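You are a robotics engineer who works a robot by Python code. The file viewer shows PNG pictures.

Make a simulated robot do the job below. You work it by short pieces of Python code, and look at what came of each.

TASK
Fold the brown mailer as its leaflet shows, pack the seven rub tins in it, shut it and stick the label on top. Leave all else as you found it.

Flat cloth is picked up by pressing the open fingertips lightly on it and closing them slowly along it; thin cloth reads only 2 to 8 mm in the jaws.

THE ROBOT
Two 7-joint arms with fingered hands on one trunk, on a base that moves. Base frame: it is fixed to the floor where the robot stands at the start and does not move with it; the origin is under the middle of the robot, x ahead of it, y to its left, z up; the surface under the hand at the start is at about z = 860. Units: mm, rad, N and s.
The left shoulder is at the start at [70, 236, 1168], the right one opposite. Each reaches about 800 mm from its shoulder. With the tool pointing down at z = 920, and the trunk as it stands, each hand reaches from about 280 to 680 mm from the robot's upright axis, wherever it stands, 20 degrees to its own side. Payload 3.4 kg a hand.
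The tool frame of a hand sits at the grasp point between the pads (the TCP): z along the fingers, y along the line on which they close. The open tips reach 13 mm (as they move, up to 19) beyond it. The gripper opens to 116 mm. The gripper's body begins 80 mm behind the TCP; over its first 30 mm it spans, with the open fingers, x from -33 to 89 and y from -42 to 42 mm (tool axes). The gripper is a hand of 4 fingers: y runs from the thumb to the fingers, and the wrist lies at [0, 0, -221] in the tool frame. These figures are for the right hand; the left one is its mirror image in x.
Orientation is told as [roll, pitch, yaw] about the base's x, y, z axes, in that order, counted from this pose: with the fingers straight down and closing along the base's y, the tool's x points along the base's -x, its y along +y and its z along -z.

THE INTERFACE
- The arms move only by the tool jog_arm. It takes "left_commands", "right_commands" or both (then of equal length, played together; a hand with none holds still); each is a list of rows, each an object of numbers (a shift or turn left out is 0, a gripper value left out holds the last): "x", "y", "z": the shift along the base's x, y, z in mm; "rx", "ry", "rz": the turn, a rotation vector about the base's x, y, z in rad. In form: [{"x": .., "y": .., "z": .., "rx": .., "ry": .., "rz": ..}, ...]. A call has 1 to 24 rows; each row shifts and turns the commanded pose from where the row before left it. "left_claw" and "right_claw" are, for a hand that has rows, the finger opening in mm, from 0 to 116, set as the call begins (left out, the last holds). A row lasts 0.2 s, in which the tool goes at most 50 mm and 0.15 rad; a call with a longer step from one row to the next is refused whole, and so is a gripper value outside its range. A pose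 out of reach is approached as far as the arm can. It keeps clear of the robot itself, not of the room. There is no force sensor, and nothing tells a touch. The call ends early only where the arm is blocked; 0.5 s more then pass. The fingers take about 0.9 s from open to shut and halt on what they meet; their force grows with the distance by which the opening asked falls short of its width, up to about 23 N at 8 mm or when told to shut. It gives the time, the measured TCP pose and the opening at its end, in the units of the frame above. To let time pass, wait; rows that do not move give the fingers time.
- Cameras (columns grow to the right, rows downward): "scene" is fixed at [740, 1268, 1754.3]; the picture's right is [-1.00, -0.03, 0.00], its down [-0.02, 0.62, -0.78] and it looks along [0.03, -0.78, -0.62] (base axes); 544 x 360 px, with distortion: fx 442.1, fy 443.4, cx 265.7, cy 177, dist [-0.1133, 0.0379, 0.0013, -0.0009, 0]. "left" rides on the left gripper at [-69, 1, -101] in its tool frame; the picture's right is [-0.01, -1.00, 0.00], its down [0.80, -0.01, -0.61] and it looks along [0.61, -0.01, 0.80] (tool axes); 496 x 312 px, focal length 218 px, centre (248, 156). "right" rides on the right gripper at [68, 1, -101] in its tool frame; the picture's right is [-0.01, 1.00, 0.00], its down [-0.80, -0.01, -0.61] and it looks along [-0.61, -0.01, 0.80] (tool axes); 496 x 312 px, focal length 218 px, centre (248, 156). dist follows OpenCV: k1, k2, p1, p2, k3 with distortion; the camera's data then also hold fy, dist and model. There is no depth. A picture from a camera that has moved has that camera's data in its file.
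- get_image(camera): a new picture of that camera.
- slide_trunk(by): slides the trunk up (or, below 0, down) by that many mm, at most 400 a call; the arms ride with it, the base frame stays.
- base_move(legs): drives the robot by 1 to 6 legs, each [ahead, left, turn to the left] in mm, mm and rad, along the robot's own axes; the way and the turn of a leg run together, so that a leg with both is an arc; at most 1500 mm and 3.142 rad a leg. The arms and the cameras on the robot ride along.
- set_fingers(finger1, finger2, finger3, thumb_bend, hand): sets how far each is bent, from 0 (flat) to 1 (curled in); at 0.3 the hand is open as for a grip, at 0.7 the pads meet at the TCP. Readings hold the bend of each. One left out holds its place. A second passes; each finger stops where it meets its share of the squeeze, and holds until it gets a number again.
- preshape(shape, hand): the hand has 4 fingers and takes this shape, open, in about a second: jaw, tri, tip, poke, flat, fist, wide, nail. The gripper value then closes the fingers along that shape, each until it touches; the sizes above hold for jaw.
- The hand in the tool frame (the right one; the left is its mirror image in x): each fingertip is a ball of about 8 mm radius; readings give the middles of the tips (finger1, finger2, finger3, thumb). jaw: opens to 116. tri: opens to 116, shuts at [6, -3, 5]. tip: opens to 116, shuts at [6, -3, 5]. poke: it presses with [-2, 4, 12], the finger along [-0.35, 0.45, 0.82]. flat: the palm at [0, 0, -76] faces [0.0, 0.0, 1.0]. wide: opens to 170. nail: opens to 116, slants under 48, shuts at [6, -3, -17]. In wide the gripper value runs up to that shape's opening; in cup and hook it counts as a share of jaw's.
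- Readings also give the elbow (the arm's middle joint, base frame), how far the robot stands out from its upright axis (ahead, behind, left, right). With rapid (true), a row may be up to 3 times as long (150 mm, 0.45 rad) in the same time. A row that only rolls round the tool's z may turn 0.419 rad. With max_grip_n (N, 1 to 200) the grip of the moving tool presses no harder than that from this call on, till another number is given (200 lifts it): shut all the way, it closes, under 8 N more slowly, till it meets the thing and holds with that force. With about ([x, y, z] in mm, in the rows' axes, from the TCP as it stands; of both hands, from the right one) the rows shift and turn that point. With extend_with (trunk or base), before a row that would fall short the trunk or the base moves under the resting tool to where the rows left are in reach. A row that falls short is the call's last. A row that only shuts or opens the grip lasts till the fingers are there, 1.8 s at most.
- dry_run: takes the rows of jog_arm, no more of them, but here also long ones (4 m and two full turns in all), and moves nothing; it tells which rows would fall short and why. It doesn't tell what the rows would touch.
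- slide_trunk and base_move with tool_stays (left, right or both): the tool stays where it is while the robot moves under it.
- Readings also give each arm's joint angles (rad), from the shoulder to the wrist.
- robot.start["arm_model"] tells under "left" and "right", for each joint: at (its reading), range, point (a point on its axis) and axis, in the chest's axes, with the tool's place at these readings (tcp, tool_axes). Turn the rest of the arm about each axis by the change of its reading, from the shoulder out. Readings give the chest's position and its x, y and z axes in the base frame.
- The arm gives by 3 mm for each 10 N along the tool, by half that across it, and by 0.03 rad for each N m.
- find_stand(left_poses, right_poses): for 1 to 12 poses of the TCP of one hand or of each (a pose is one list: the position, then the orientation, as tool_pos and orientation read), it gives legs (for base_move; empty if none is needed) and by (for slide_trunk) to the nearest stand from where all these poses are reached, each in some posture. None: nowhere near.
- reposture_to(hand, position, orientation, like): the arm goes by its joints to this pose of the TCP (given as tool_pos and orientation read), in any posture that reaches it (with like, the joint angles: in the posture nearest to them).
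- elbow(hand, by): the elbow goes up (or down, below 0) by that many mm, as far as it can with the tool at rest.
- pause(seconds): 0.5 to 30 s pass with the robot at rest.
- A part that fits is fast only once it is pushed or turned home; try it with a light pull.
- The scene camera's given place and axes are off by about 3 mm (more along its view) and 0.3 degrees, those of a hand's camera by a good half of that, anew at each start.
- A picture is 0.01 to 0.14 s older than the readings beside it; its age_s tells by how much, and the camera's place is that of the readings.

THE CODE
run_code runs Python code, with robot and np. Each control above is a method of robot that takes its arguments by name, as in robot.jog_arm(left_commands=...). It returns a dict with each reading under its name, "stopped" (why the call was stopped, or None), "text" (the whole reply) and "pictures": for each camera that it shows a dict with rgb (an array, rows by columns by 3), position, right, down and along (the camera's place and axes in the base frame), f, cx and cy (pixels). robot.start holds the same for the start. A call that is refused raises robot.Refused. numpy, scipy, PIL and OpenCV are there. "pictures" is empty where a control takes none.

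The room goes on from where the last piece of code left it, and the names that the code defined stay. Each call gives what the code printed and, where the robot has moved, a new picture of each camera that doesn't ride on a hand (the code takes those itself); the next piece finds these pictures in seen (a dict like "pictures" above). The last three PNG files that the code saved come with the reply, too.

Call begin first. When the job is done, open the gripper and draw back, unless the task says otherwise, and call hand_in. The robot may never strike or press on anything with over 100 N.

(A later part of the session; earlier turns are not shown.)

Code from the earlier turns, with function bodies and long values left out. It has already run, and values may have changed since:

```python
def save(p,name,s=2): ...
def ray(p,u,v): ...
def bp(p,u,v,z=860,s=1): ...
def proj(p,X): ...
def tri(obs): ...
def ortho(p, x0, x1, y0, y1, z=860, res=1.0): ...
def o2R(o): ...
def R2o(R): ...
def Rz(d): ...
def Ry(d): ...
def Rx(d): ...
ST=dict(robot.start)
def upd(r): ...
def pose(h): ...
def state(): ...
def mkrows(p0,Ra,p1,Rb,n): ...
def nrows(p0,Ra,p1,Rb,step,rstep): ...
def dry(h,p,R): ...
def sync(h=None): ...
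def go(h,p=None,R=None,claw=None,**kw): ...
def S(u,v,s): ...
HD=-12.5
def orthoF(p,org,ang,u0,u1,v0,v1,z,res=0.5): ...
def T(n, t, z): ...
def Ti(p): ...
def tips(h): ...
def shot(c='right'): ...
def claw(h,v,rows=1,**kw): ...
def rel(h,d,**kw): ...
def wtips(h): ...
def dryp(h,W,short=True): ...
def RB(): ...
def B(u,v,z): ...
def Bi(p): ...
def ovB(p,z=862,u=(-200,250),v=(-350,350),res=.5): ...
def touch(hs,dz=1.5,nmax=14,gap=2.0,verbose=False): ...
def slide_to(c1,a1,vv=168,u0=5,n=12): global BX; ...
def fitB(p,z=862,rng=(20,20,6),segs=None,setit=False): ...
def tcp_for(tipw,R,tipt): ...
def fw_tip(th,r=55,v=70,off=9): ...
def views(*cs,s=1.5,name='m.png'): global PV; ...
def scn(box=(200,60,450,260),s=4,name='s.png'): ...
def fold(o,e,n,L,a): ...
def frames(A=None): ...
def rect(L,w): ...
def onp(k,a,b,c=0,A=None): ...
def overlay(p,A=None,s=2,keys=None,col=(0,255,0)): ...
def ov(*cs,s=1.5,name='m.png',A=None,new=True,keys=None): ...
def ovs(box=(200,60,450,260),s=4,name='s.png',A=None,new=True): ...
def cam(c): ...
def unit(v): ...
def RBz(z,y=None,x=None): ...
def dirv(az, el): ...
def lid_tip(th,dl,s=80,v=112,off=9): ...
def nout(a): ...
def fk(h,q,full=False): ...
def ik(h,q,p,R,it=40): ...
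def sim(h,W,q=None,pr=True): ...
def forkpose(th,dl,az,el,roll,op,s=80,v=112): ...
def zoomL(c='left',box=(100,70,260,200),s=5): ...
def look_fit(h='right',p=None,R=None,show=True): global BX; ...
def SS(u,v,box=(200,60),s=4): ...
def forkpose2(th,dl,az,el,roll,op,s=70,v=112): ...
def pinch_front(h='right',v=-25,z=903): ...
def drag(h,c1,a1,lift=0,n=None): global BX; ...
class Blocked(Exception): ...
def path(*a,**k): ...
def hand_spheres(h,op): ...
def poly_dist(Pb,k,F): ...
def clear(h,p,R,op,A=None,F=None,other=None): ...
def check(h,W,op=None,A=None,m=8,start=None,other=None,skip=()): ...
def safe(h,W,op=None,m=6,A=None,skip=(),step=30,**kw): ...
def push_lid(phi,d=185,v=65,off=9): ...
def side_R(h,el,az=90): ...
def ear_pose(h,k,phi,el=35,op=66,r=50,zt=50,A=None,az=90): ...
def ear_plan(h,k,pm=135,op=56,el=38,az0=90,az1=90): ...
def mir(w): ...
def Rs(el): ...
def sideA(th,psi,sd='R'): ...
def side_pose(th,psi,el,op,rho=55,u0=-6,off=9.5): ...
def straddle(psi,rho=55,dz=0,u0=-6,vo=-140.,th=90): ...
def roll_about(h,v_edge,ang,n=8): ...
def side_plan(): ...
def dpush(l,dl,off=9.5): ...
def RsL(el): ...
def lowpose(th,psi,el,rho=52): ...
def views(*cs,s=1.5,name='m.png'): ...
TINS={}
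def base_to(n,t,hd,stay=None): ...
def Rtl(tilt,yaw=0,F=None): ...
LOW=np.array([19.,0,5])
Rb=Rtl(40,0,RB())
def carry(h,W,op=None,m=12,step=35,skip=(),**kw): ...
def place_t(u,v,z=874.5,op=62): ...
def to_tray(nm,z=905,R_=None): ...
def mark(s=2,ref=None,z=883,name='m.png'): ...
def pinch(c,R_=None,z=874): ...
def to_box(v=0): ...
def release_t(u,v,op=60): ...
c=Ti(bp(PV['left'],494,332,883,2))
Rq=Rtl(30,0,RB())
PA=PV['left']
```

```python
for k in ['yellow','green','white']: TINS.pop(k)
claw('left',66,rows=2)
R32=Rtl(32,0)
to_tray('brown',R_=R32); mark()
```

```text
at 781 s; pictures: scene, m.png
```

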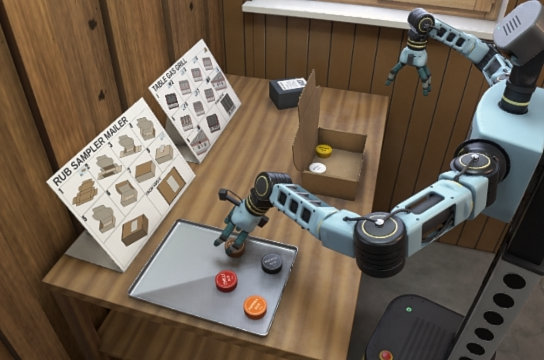

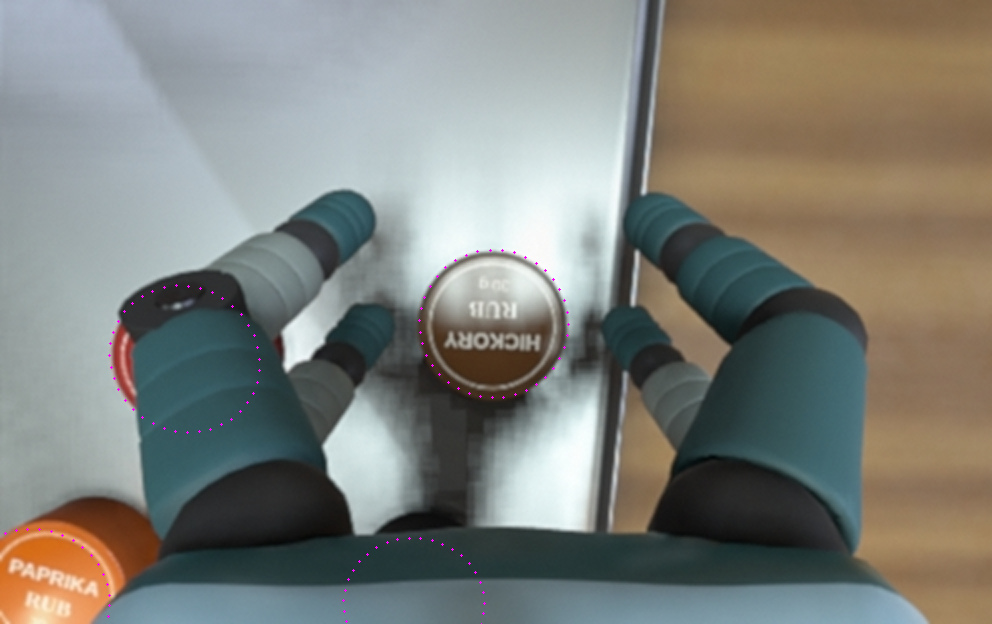

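```python
c=Ti(bp(PV['left'],493,325,883,2)); print(c)
claw('left',60,rows=2)
pinch(c,R32)
views('left',s=1.5,name='a.png')
Rq=Rtl(32,0,RB())
W=[(tcp_for(T(640,400,990),R32,LOW),R32),(tcp_for(B(15,200,1000),Rq,LOW),Rq),(tcp_for(B(5,-26,990),Rq,LOW),Rq)]
carry('left',W,op=62,m=10,step=35)
print(ST['left_opening'],tips('left')[:,1])
carry('left',[(tcp_for(B(17,-26,950),Rq,LOW),Rq),(tcp_for(B(18,-26,897),Rq,LOW),Rq)],op=60,m=3,step=20,fine=True)
ov('left',s=2)
```

```text
[661.7 418.2 883. ]
[array([694.2, 454.6, 895.4]), array([662.1, 455.5, 875.4]), array([661. , 380.2, 875.1]), array([692.9, 379.4, 894.5])]
15.8 [  7.1  32.9 -32.8  -3.7]
15.8 [  7.1  32.9 -32.8  -3.7]
16.2 [  7.1  32.9 -32.4  -3.7]
at 801 s; pictures: scene, a.png, m.png
```

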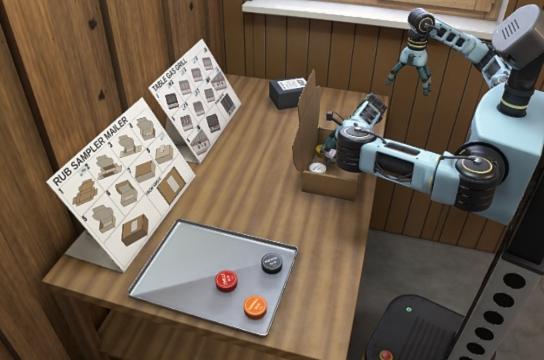

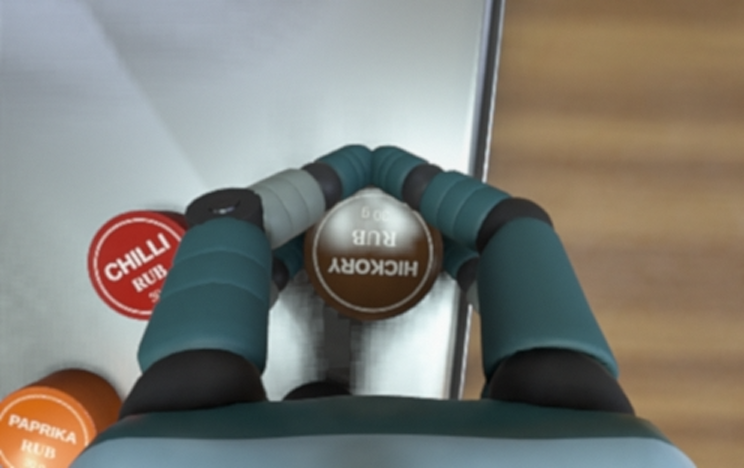

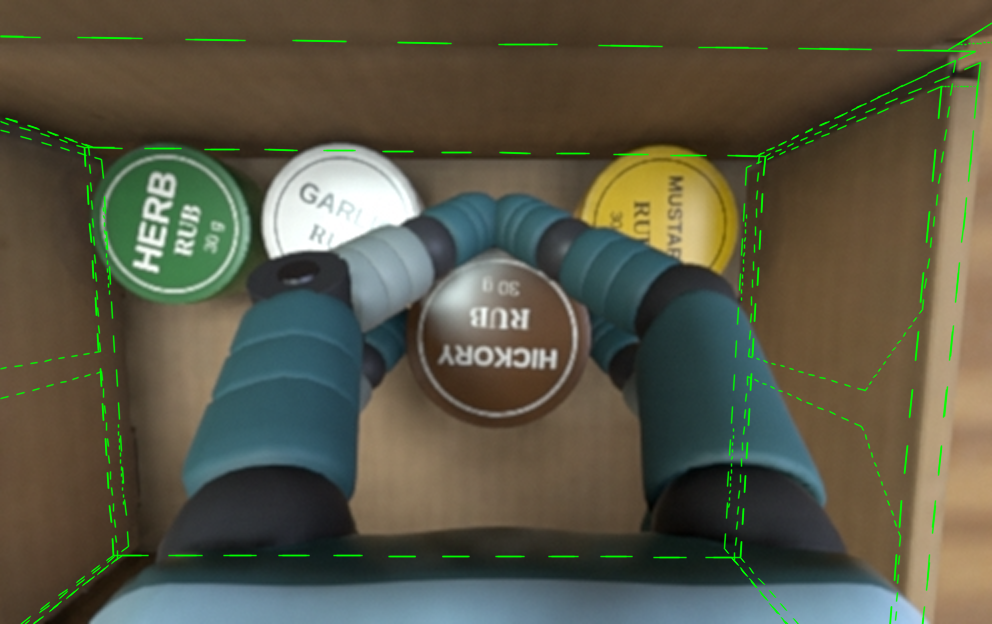

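```python
go('left',tcp_for(B(19,-26,874.5),Rq,LOW),Rq,step=6,fine=True)
print([Bi(w).round(1) for w in wtips('left')])
claw('left',58,rows=2)
Rq2=Rtl(25,0,RB())
carry('left',[(tcp_for(B(12,-26,880),Rq,LOW),Rq),(tcp_for(B(-6,-26,880),Rq2,LOW),Rq2)],op=58,m=2,step=8,fine=True)
claw('left',38,rows=2)
print([Bi(w).round(1) for w in wtips('left')])
Rq3=Rtl(31,0,RB())
carry('left',[(tcp_for(B(-4,-26,877),Rq2,LOW),Rq2),(tcp_for(B(10,-26,876),Rq3,LOW),Rq3),(tcp_for(B(26,-26,875),Rq3,LOW),Rq3)],op=38,m=2,step=5,fine=True)
print([Bi(w).round(1) for w in wtips('left')])
views('left',s=1.5,name='a.png')
path(L=[(tcp_for(B(18,-26,905),Rq3,LOW),Rq3),(tcp_for(B(8,0,985),Rb,LOW),Rb)],step=20,lc=None,fine=True)
claw('left',116,rows=4)
ov('left',s=2); PA=PV['left']
```

```text
[array([ 48.2, -18.7, 896.7]), array([ 16.4,   7.1, 876.2]), array([ 16.5, -58.2, 876.5]), array([ 47.2, -29.5, 897.1])]
[array([ 28.3,  -0. , 894. ]), array([ -5.9,   0.6, 878.2]), array([ -6.3, -53.4, 879.8]), array([ 27.5, -52.9, 894.8])]
[array([ 59.6,   1. , 893.3]), array([ 27.4,   1. , 873.7]), array([ 27. , -53.1, 875. ]), array([ 58.8, -52.7, 893.6])]
at 819 s; pictures: scene, a.png, m.png
```

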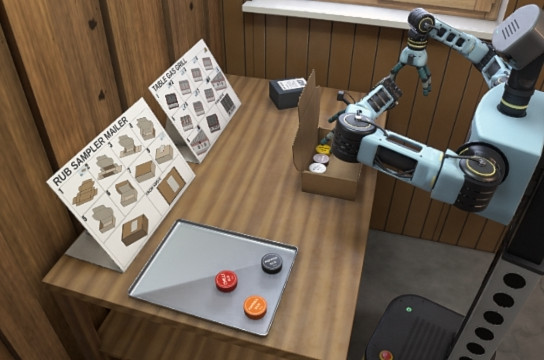

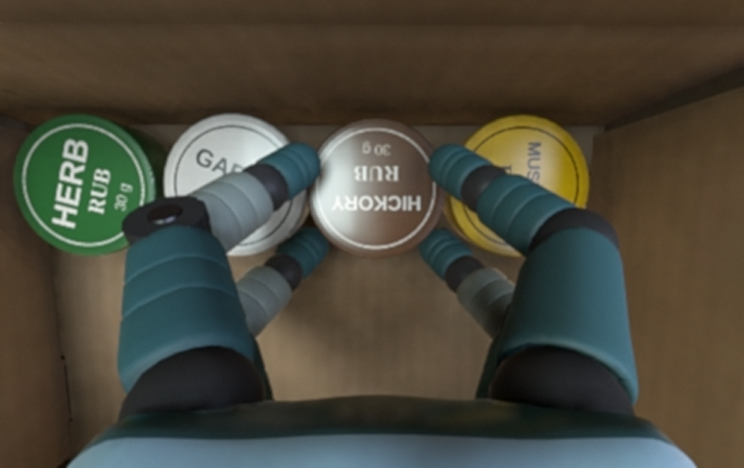

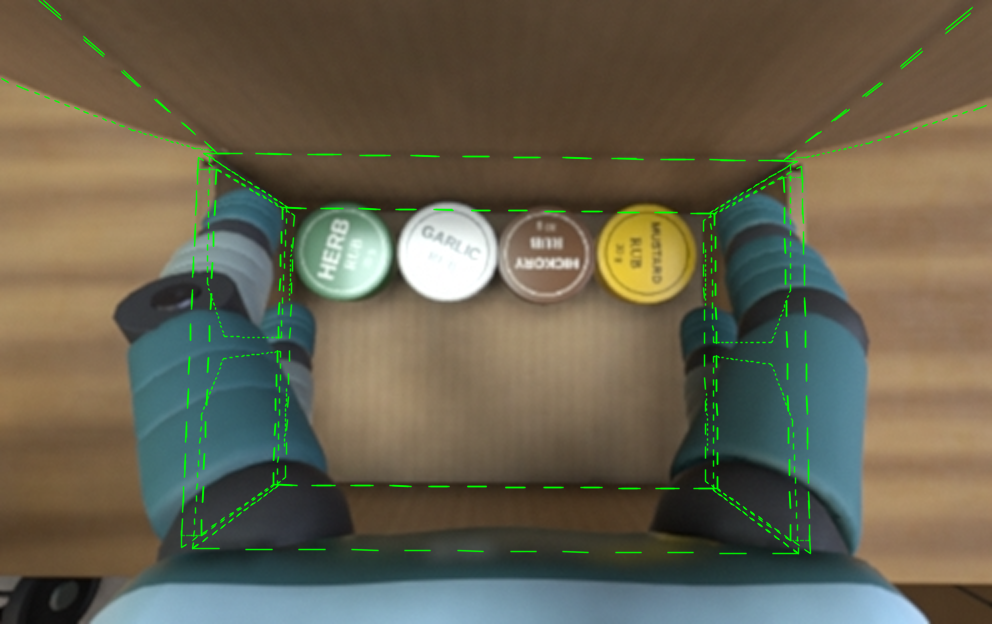

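```python
TINS.pop('brown')
Rv=Rtl(0,0); Rvb=Rtl(0,0,RB()); MID=np.array([0,0,5.])
for tl in [0,4]:
  Rq=Rtl(tl,0,RB())
  for u,v in [(-15,46),(-20,46),(-25,-46),(-20,0)]:
    o=clear('left',tcp_for(B(u,v,874),Rq,MID),Rq,56,F=frames(None),other=None)
    o2=clear('left',tcp_for(B(u,v,975),Rq,MID),Rq,56,F=frames(None),other=None)
    print(tl,u,v,{k:(int(x[0]),x[1]) for k,x in o.items() if k in('f','b','lid','iL','iR','dL','dR') and x[0]<25},{k:(int(x[0]),x[1]) for k,x in o2.items() if x[0]<25})
for nm in TINS:
    n,t=TINS[nm]
    W=[(tcp_for(B(15,200,1000),Rb,LOW),Rb),(tcp_for(T(n,t,960),Rv,MID),Rv),(tcp_for(T(n,t,874),Rv,MID),Rv),(tcp_for(T(n,t,975),Rv,MID),Rv),(tcp_for(B(-20,250,975),Rvb,MID),Rvb),(tcp_for(B(-20,-46,975),Rvb,MID),Rvb),(tcp_for(B(-20,-46,874),Rvb,MID),Rvb)]
    print(nm,dryp('left',W)); sim('left',W)
```

```text
0 -15 46 {'lid': (11, 'cam'), 'iL': (4, 'proxFc')} {}
0 -20 46 {'lid': (16, 'cam'), 'iL': (4, 'proxFc')} {}
0 -25 -46 {'lid': (21, 'cam'), 'iR': (4, 'proxTn')} {}
0 -20 0 {'lid': (16, 'cam')} {}
4 -15 46 {'lid': (20, 'cam'), 'iL': (4, 'proxFc')} {}
4 -20 46 {'iL': (4, 'proxFc')} {}
4 -25 -46 {'f': (21, 'proxFn'), 'iR': (4, 'proxTn')} {}
4 -20 0 {} {}
red every row is in reach
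[1.7, 0.91, -1.66, 2.36, -2.19, 1.64, 0.16] err 0.000 elb [ -93.  504. 1198.] wr [-116.  200. 1186.]
[1.61, 1.12, -1.6, 0.98, -1.56, 1.58, -1.37] err 0.001 elb [-126.  552. 1182.] wr [ 178.  533. 1187.]
[1.42, 1.09, -1.61, 0.93, -1.52, 1.39, -1.39] err 0.000 elb [-122.  545. 1153.] wr [ 178.  533. 1101.]
[1.64, 1.12, -1.6, 0.98, -1.56, 1.62, -1.37] err 0.000 elb [-126.  551. 1186.] wr [ 178.  533. 1202.]
[1.65, 1.06, -1.58, 2.11, -1.5, 1.6, -0.23] err 0.000 elb [-116.  539. 1189.] wr [ -20.  250. 1202.]
[1.64, -0.04, -1.58, 1.11, -1.51, 1.59, -0.12] err 0.000 elb [ -84.  252. 1194.] wr [ -20.  -46. 1202.]
[1.45, -0.06, -1.66, 1.07, -1.64, 1.44, -0.13] err 0.000 elb [ -88.  248. 1141.] wr [ -20.  -46. 1101.]
black every row is in reach
[1.7, 0.91, -1.66, 2.36, -2.19, 1.64, 0.16] err 0.000 elb [ -93.  504. 1198.] wr [-116.  200. 1186.]
[1.61, 1.38, -1.59, 1.69, -1.56, 1.59, -0.92] err 0.000 elb [-178.  598. 1180.] wr [  87.  447. 1187.]
[1.45, 1.35, -1.66, 1.66, -1.61, 1.37, -0.92] err 0.000 elb [-173.  594. 1164.] wr [  87.  447. 1101.]
[1.64, 1.38, -1.57, 1.69, -1.55, 1.63, -0.92] err 0.000 elb [-178.  597. 1182.] wr [  87.  447. 1202.]
[1.64, 1.06, -1.56, 2.11, -1.51, 1.61, -0.23] err 0.000 elb [-116.  539. 1188.] wr [ -20.  250. 1202.]
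[1.63, -0.04, -1.57, 1.11, -1.52, 1.6, -0.12] err 0.000 elb [ -84.  252. 1192.] wr [ -20.  -46. 1202.]
[1.44, -0.06, -1.65, 1.07, -1.65, 1.45, -0.13] err 0.000 elb [ -88.  249. 1140.] wr [ -20.  -46. 1101.]
orange every row is in reach
[1.7, 0.91, -1.66, 2.36, -2.19, 1.64, 0.16] err 0.000 elb [ -93.  504. 1198.] wr [-116.  200. 1186.]
[1.62, 1.55, -1.59, 1.44, -1.57, 1.6, -1.33] err 0.000 elb [-219.  620. 1178.] wr [  84.  590. 1187.]
[1.47, 1.52, -1.7, 1.41, -1.54, 1.34, -1.34] err 0.000 elb [-212.  617. 1169.] wr [  84.  590. 1101.]
[1.65, 1.54, -1.58, 1.44, -1.58, 1.64, -1.33] err 0.000 elb [-218.  620. 1180.] wr [  84.  590. 1202.]
[1.65, 1.06, -1.57, 2.11, -1.5, 1.61, -0.23] err 0.000 elb [-116.  539. 1189.] wr [ -20.  250. 1202.]
[1.63, -0.04, -1.57, 1.11, -1.51, 1.59, -0.12] err 0.000 elb [ -84.  252. 1193.] wr [ -20.  -46. 1202.]
[1.45, -0.06, -1.65, 1.07, -1.64, 1.44, -0.13] err 0.000 elb [ -88.  249. 1141.] wr [ -20.  -46. 1101.]
at 819 s; pictures: scene
```

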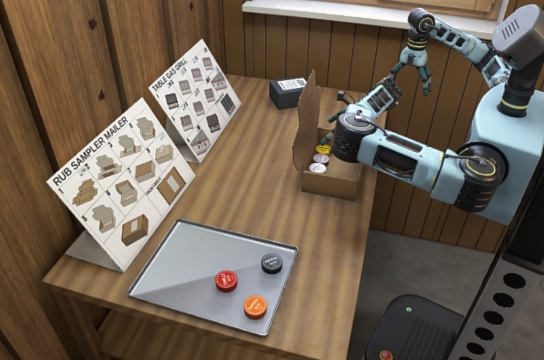

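```python
Rv=Rtl(3,0); Rvb=Rtl(3,0,RB())
claw('left',64,rows=2)
def to_tray_v(nm):
    n,t=TINS[nm]
    W=[(tcp_for(B(0,230,995),Rtl(20,0,RB()),MID),Rtl(20,0,RB())),(tcp_for(T(n,t,960),Rv,MID),Rv),(tcp_for(T(n,t,905),Rv,MID),Rv)]
    carry('left',W,op=66,step=40,fine=True)
to_tray_v('red'); mark()
```

```text
at 827 s; pictures: scene, m.png
```

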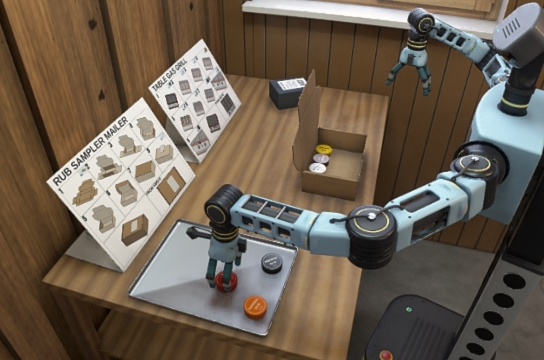

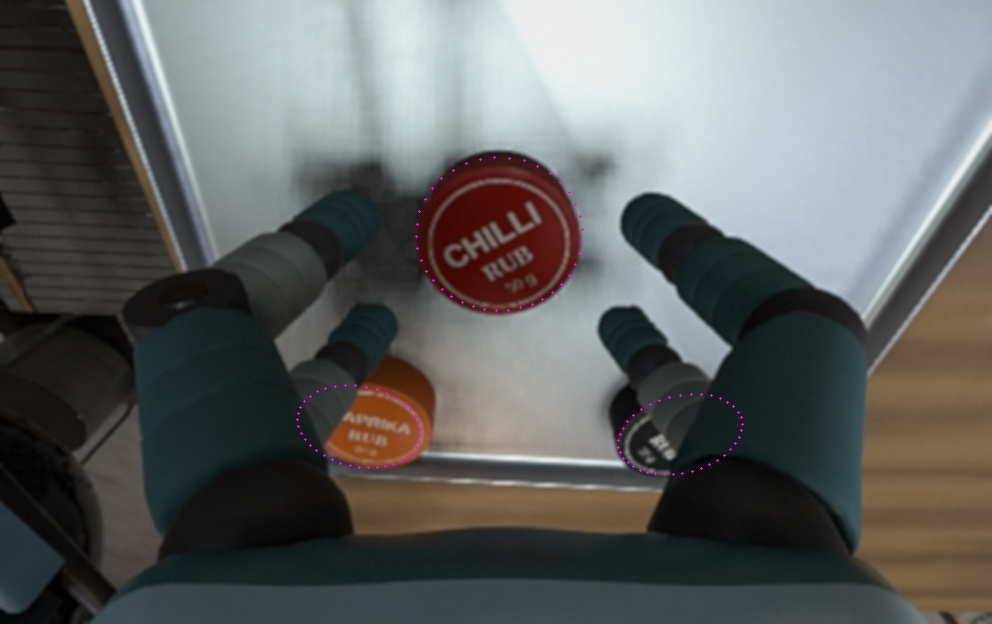

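```python
def ringc(p,pts,z=883,s=2): 
    P=np.array([bp(p,u,v,z,s) for u,v in pts]); return P.mean(0)
c=Ti(ringc(PV['left'],[(499,178),(499,308)])); print(c)
def grip_v(c,z=874):
    go('left',tcp_for(T(c[0],c[1],892),Rv,MID),Rv,fine=True)
    go('left',tcp_for(T(c[0],c[1],z),Rv,MID),Rv,step=9,fine=True)
    print([Ti(w).round(1) for w in wtips('left')])
    claw('left',0,rows=1,max_grip_n=10)
    print(ST['left_opening'],tips('left')[:,1])
    rel('left',[0,0,30],step=10)
    print(ST['left_opening'],tips('left')[:,1])
grip_v(c); views('left',s=1.5,name='a.png')
def to_box_v(u,v):
    p0=pose('left')[0]
    W=[(np.r_[p0[:2],975],None),(tcp_for(B(-25,260,980),Rvb,MID),Rvb),(tcp_for(B(-25,v,980),Rvb,MID),Rvb),(tcp_for(B(u,v,897),Rvb,MID),Rvb)]
    carry('left',W,op=54,m=4,step=30,fine=True)
    print(ST['left_opening'],tips('left')[:,1])
to_box_v(-17,-42); ov('left',s=2)
```

```text
[646.1 530.3 883. ]
[array([665.2, 570.6, 874.4]), array([627.5, 570. , 872.4]), array([628. , 491.1, 871.8]), array([666. , 491.3, 875.2])]
39.7 [ 27.6  28.3 -26.3 -27.4]
39.7 [ 27.6  27.4 -26.4 -27.4]
38.8 [ 28.1  27.2 -26.3 -25.8]
at 843 s; pictures: scene, a.png, m.png
```

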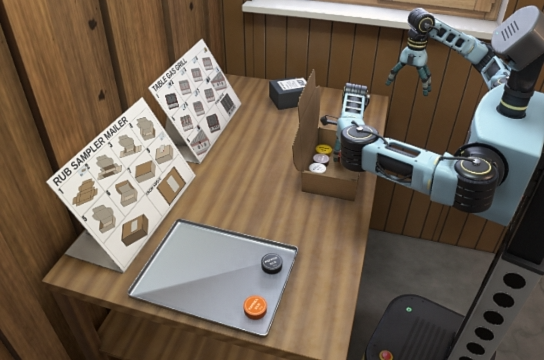

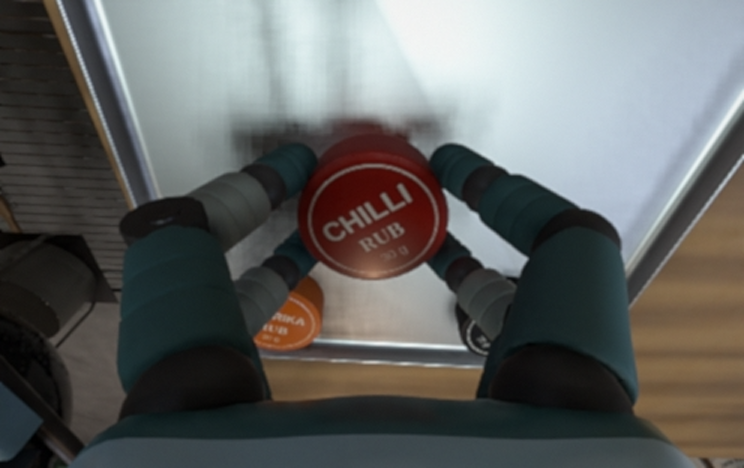

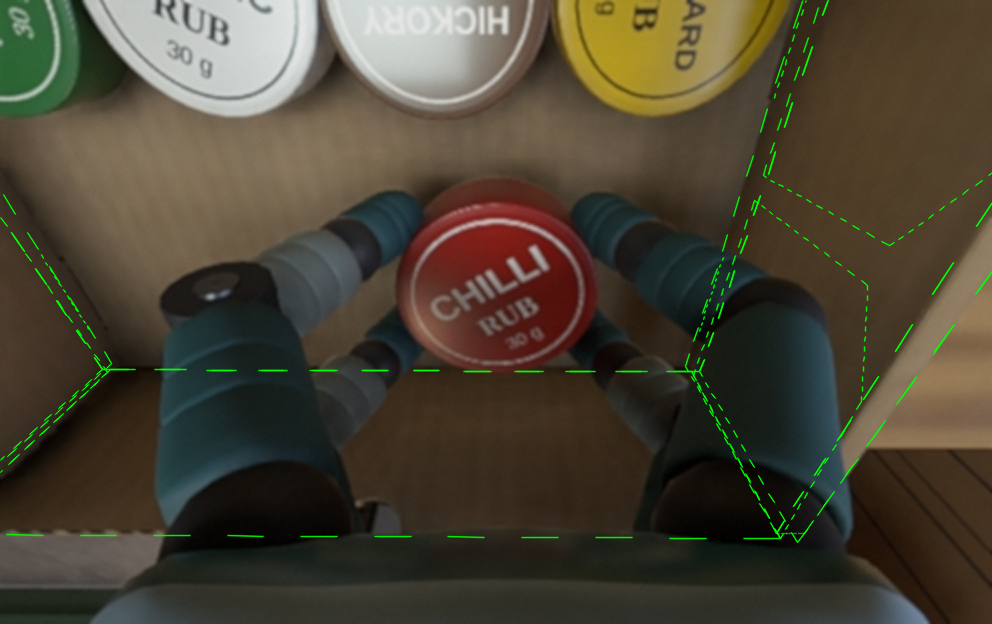

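```python
def put_v(u,v,op=51):
    go('left',tcp_for(B(u,v,873.5),Rvb,MID),Rvb,step=6,fine=True)
    print([Bi(w).round(1) for w in wtips('left')])
    claw('left',op,rows=2)
    path(L=[(tcp_for(B(u,v,900),Rvb,MID),Rvb),(tcp_for(B(-25,v,980),Rvb,MID),Rvb)],step=20)
put_v(-15,-42)
views('left',s=1.5,name='a.png')
TINS.pop('red'); claw('left',62,rows=2)
to_tray_v('black'); mark()
```

```text
[array([  2.8, -14.6, 874.3]), array([-35.7, -16.2, 872.8]), array([-35.1, -69. , 873. ]), array([  2.8, -69.2, 875.1])]
at 855 s; pictures: scene, a.png, m.png
```

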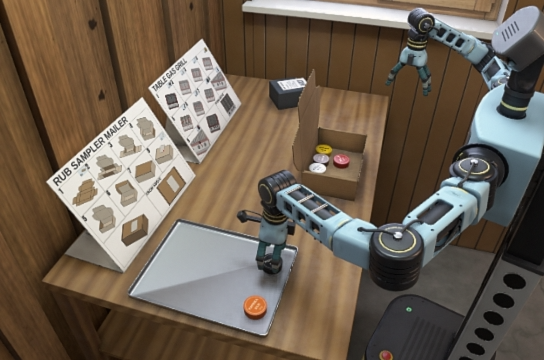

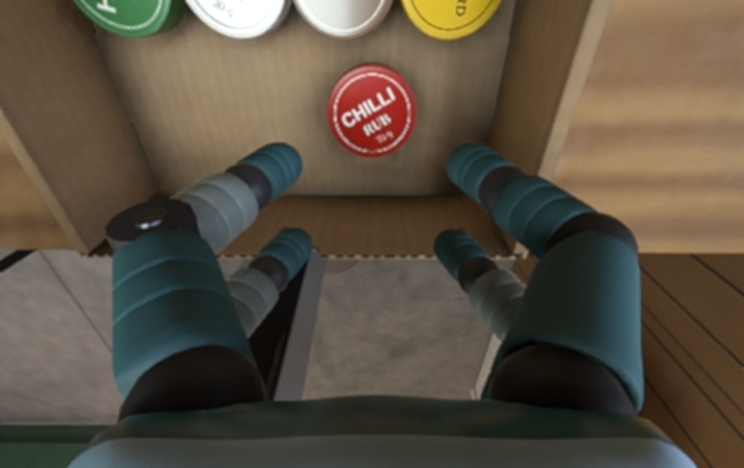

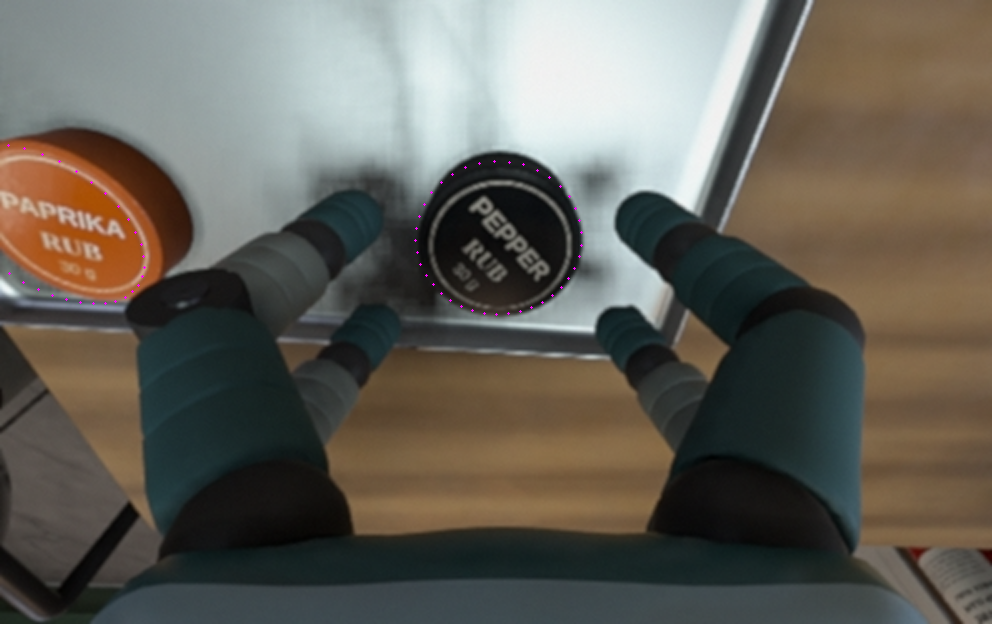

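```python
c=Ti(ringc(PV['left'],[(500,181),(500,310)])); print(c, 'rim',Ti(bp(PV['left'],500,325,862,2)),Ti(bp(PV['left'],500,348,876,2)))
grip_v(c); views('left',s=1.5,name='a.png')
to_box_v(-17,42)
views('left',s=1.5,name='b.png')
assert 33<ST['left_opening']<46
put_v(-15,42)
go('left',tcp_for(B(-20,0,975),Rvb,MID),Rvb,fine=True)
ov('left',s=2)
```

```text
[551.4 447.8 883. ] rim [506.2 447.2 862. ] [504.9 447.3 876. ]
[array([570. , 487. , 874.8]), array([532.5, 487.4, 872.7]), array([532.5, 410.5, 873.1]), array([570.6, 409. , 876.7])]
39.7 [ 25.9  27.9 -27.1 -26.3]
39.5 [ 25.9  27.9 -27.1 -26.3]
39.5 [ 27.   27.1 -27.1 -26.6]
[array([  2.9,  68.9, 874.2]), array([-35.2,  69.1, 872.6]), array([-34.9,  14.9, 872.3]), array([  2.6,  15.3, 875.1])]
at 878 s; pictures: scene, a.png, b.png, m.png
```

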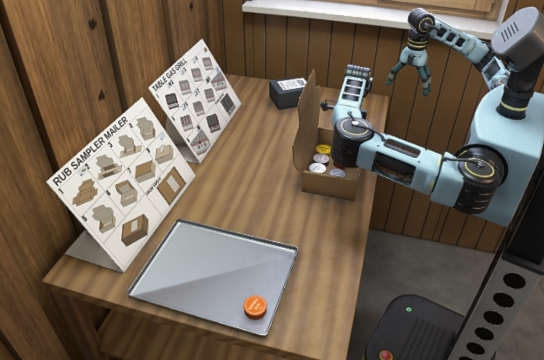

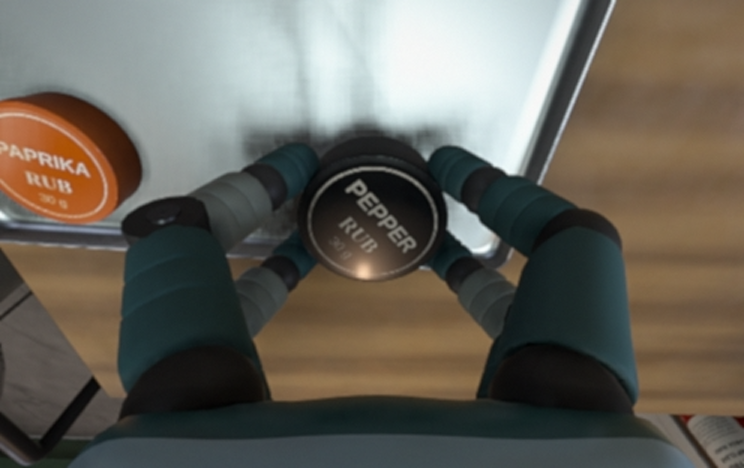

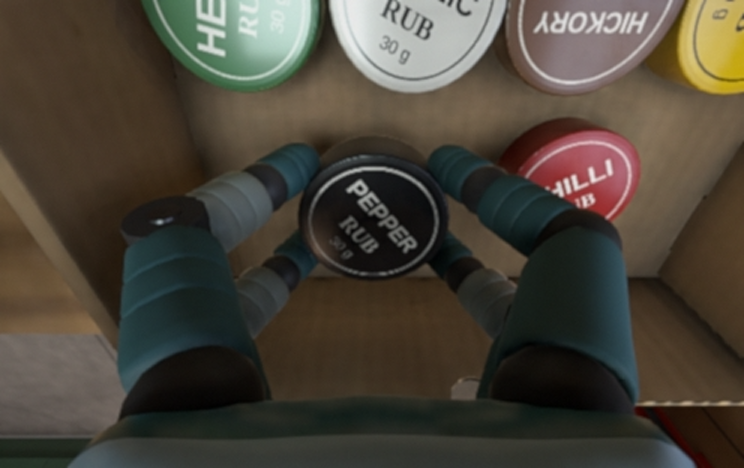

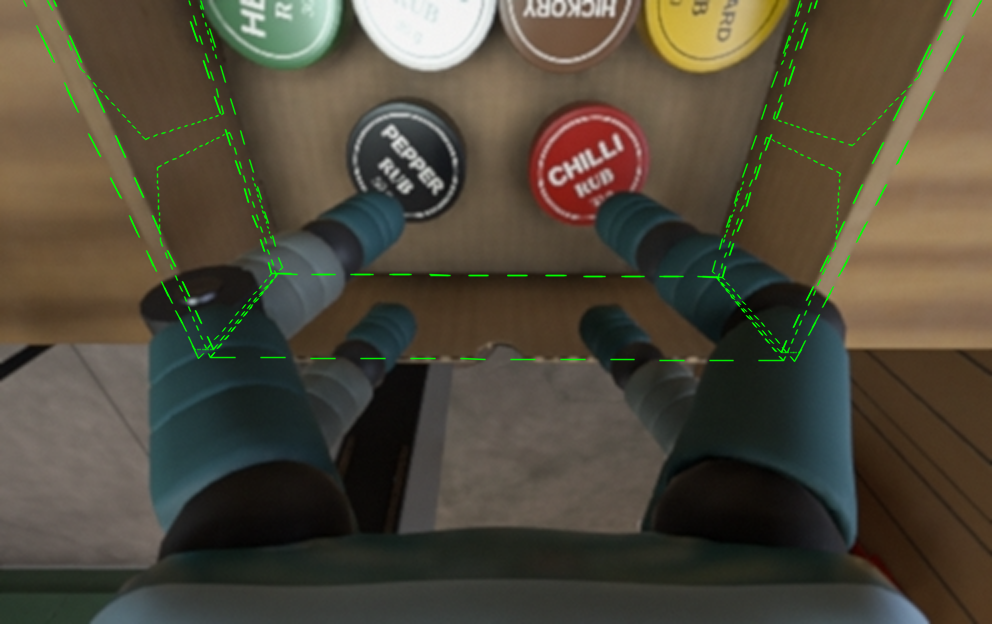

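```python
p=PV['left']; print(Bi(ringc(p,[(405,113),(405,213)],884)).round(1),Bi(ringc(p,[(589,116),(589,217)],884)).round(1))
claw('left',2,rows=3)
carry('left',[(tcp_for(B(-16,0,900),Rvb,MID),Rvb)],op=3,m=4,step=20,fine=True)
go('left',tcp_for(B(-16,0,876),Rvb,MID),Rvb,step=5,fine=True)
print([Bi(w).round(1) for w in wtips('left')])
for o in [10,20,30,40,50,58]: claw('left',o,rows=1)
print([Bi(w).round(1) for w in wtips('left')])
claw('left',45,rows=1)
go('left',tcp_for(B(-22,0,980),Rvb,MID),Rvb,step=20,fine=True)
claw('left',62,rows=2)
ov('left',s=2)
```

```text
[-13.7  42.  884. ] [-14.6 -40.5 884. ]
[array([  3.5,   6.6, 877.9]), array([-34.9,   5.1, 875.9]), array([-35.2,  -5.5, 875.5]), array([  2.7,  -4.5, 878.8])]
[array([  3. ,  35.5, 878. ]), array([-33.7,  35.3, 874.4]), array([-34.5, -36.7, 874.4]), array([  4.3, -38. , 876.5])]
at 894 s; pictures: scene, m.png
```

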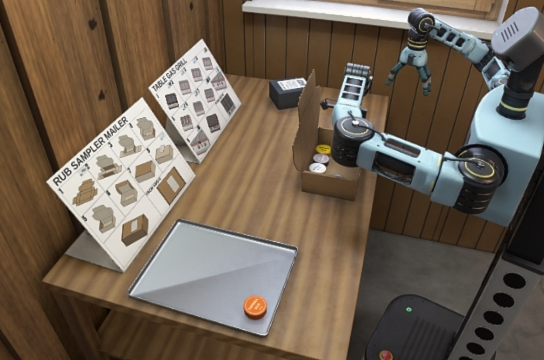

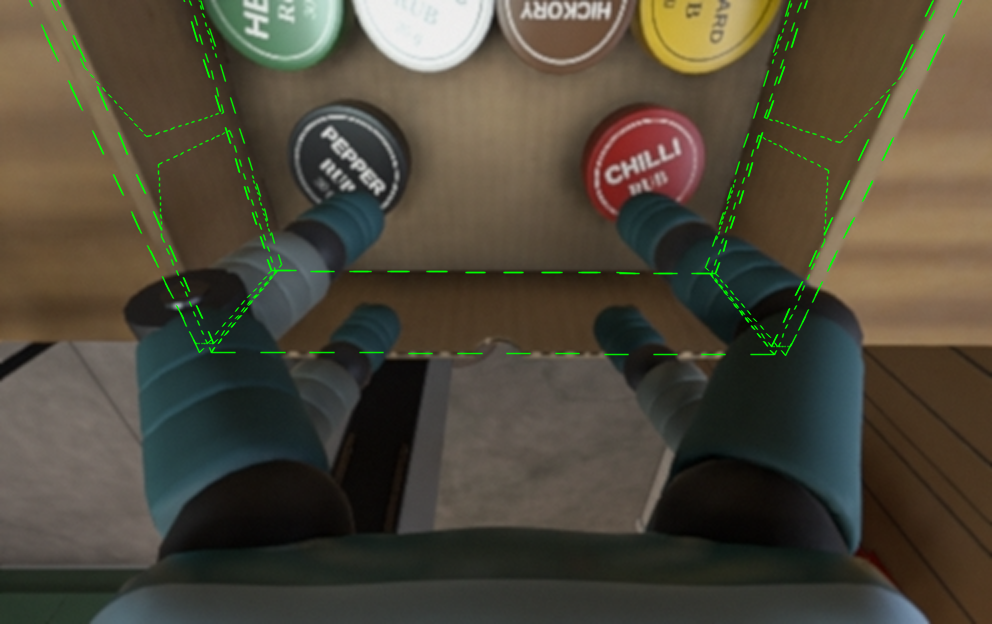

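```python
p=PV['left']; print(Bi(ringc(p,[(297,165),(399,165)],884)).round(1),Bi(ringc(p,[(595,167),(697,167)],884)).round(1))
TINS.pop('black'); TINS['orange']=np.array([555,590.])
claw('left',58,rows=2)
to_tray_v('orange'); mark()
```

```text
[-14.5  66.8 884. ] [-14.2 -69.2 884. ]
at 901 s; pictures: scene, m.png
```

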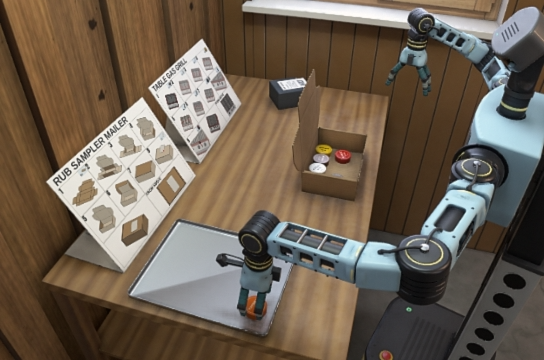

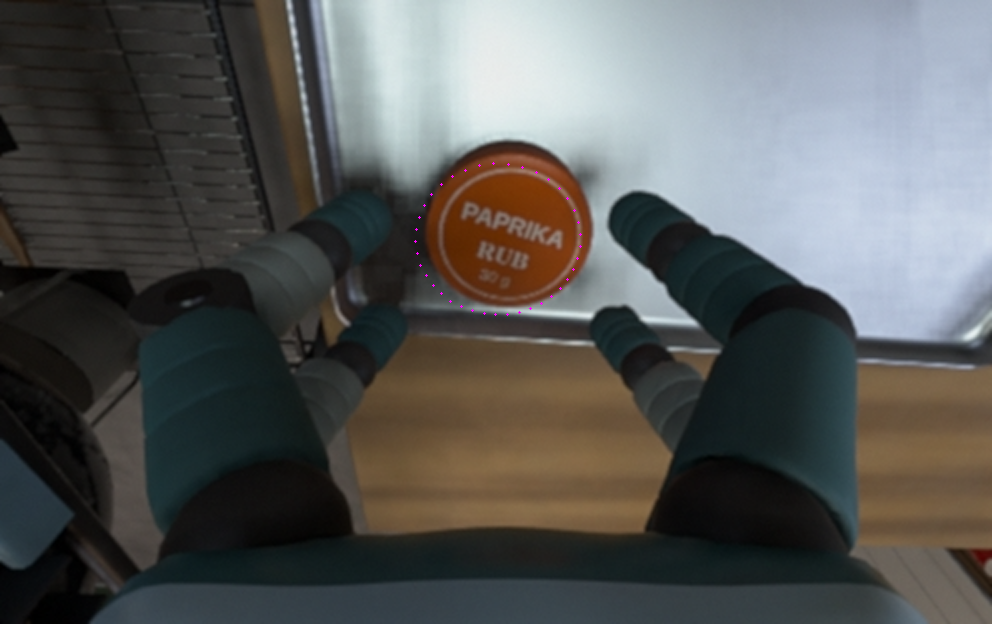

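```python
c=Ti(ringc(PV['left'],[(509,168),(509,299)])); print(c,'rim',Ti(bp(PV['left'],335,200,862,2)),Ti(bp(PV['left'],316,200,876,2)))
grip_v(c); views('left',s=1.5,name='a.png')
to_box_v(-15,-1)
ov('left',s=2)
```

```text
[557.6 586.3 883. ] rim [562.9 648.5 862. ] [567.9 649.3 876. ]
[array([576.3, 622.3, 874.3]), array([538.1, 623.2, 873.8]), array([538.3, 548.5, 873.1]), array([575.8, 548.6, 874.6])]
38.8 [ 27.7  27.1 -27.  -27. ]
38.3 [ 27.7  27.1 -27.  -27. ]
38.9 [ 26.2  25.6 -27.  -26.4]
at 915 s; pictures: scene, a.png, m.png
```

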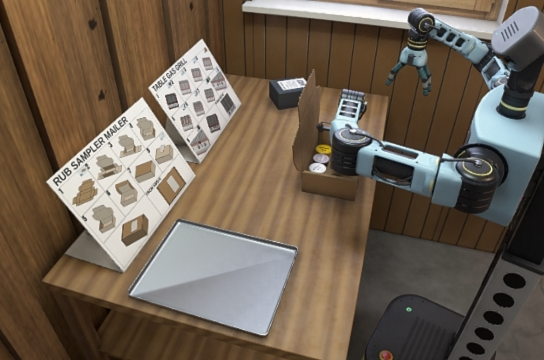

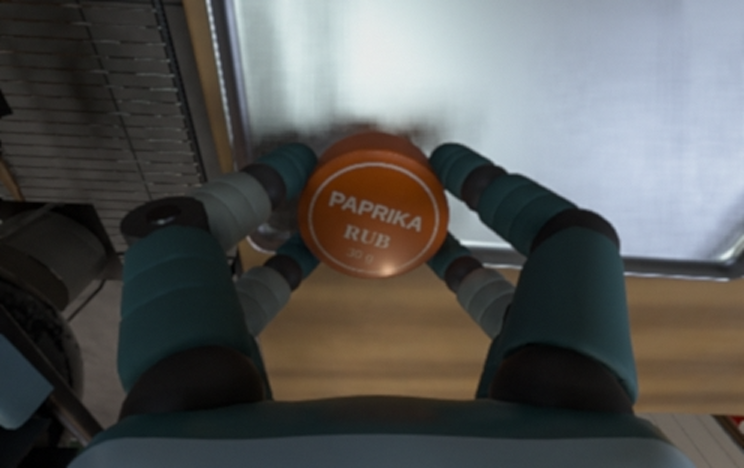

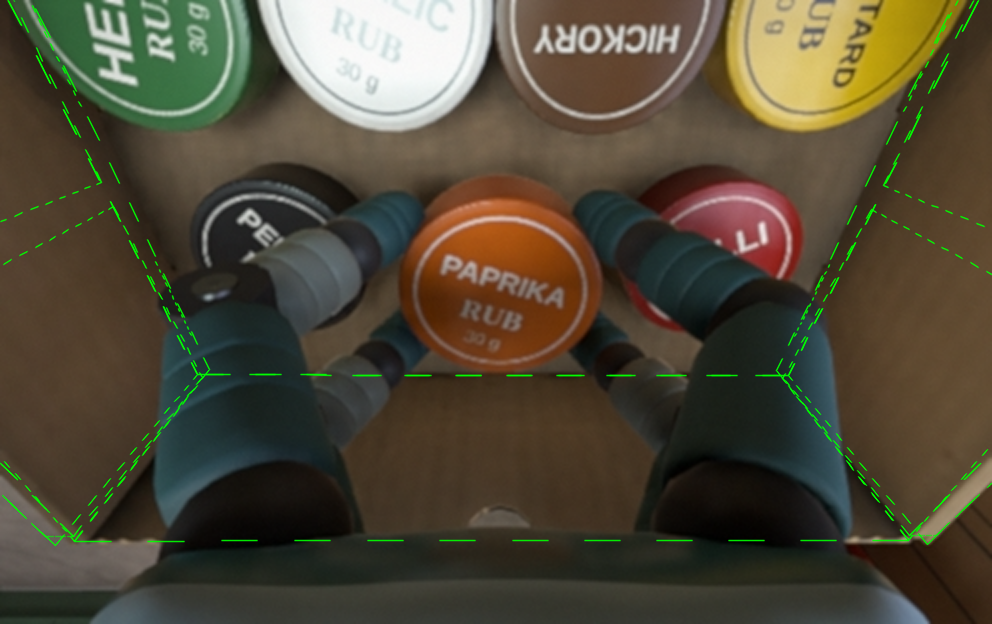

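```python
put_v(-15,-1,op=50)
carry('left',[(tcp_for(B(5,0,990),Rb,LOW),Rb)],op=116,m=10,fine=True)
claw('left',116,rows=4,max_grip_n=200)
ov('left',s=2.5); state()
```

```text
[array([  3.8,  25. , 876.2]), array([-33.4,  24.3, 873.8]), array([-33.6, -28.3, 873.1]), array([  4.1, -27.6, 874.4])]
left err [-2.  -1.1 -3.8] 0.008
left [ 563.4  112.3 1006.2] [  0.1 -40.  -14.6] open 115.5 q [1.82, 0.12, -1.78, 1.72, -2.02, 1.59, 0.35] elb [556.3, 420.8, 1233.6]
right [ 294.   -91.  1075.3] [ 0.1 -0.1 58.6] open 115.8 q [1.3, 1.3, -0.85, 2.03, -1.42, 2.01, 0.73] elb [21.0, -111.2, 1163.8]
t 925.7 base [137.8, 397.2, -0.558] chest [141.9, 393.8, 1171.2]
at 926 s; pictures: scene, m.png
```

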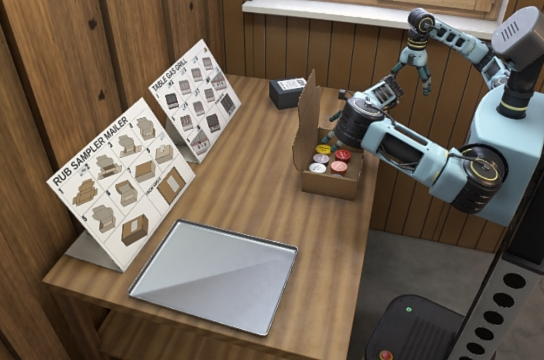

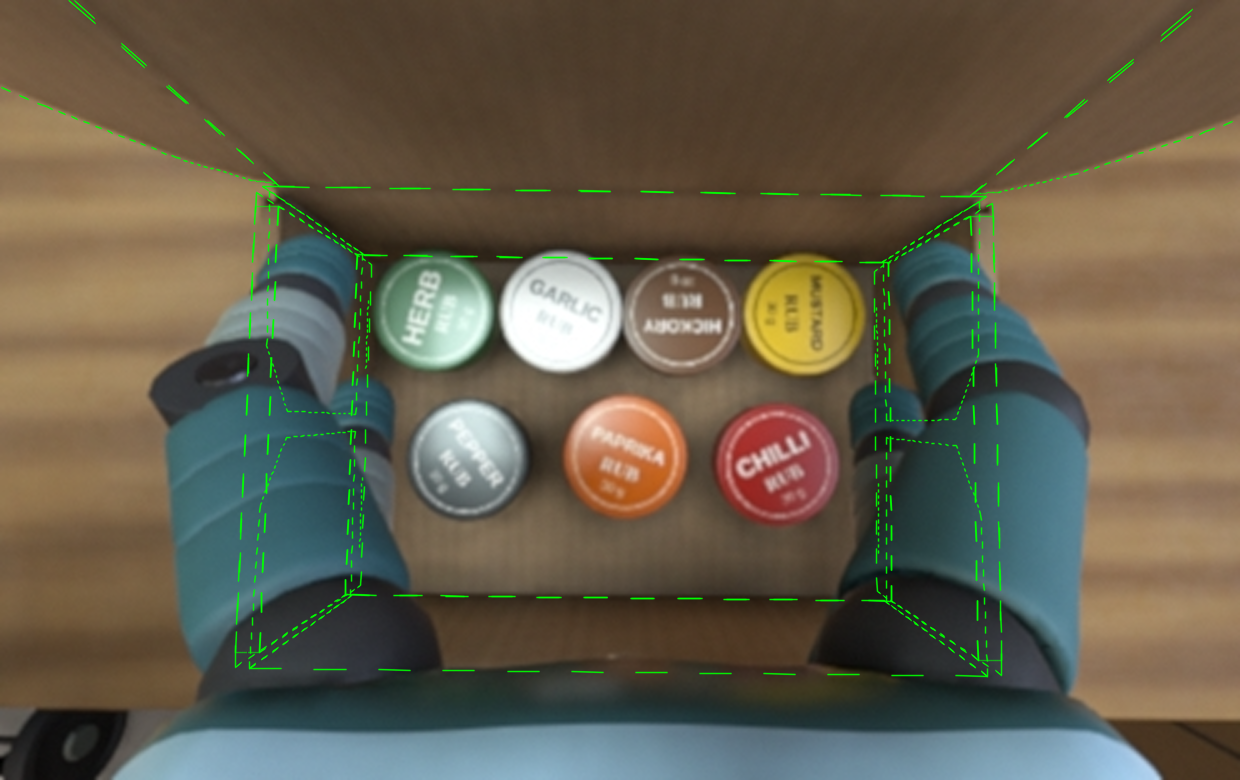

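```python
Rp=Rtl(10,-30)
W=[(tcp_for(B(10,190,1020),Rtl(30,0,RB()),LOW),Rtl(30,0,RB())),(T(490,345,1080),Rp)]
carry('left',W,op=116,m=15)
r=upd(robot.base_move(legs=[[0,0,float(np.radians(HD)-ST['robot x, y, heading'][2])]])); print(r['stopped']); sync()
base_to(-50,0,0)
r=upd(robot.slide_trunk(by=45)); sync()
state(); print(Bi(pose('left')[0]),Bi(pose('right')[0]))
ovs(box=(220,20,480,260),s=4)
```

```text
left err [ 2.6 -0.6 -2.4] 0.008
None
robot at [-47.6  -2.1] -0.3
left [ 541.5  426.1 1123.3] [ -0.4 -10.1 -23.1] open 115.5 q [1.93, 1.35, -1.56, 2.06, -1.41, 1.7, -1.03] elb [317.1, 664.3, 1251.7]
right [ 365.6 -195.3 1120.1] [ 0.   0.  77.9] open 115.8 q [1.26, 1.3, -0.83, 2.03, -1.44, 2.01, 0.73] elb [115.3, -305.8, 1210.9]
t 933.0 base [62.9, 215.1, -0.224] chest [62.2, 212.4, 1221.0]
[ -86.4  298.4 1123.3] [ -95.5 -347.3 1120.1]
at 933 s; pictures: scene, s.png
```

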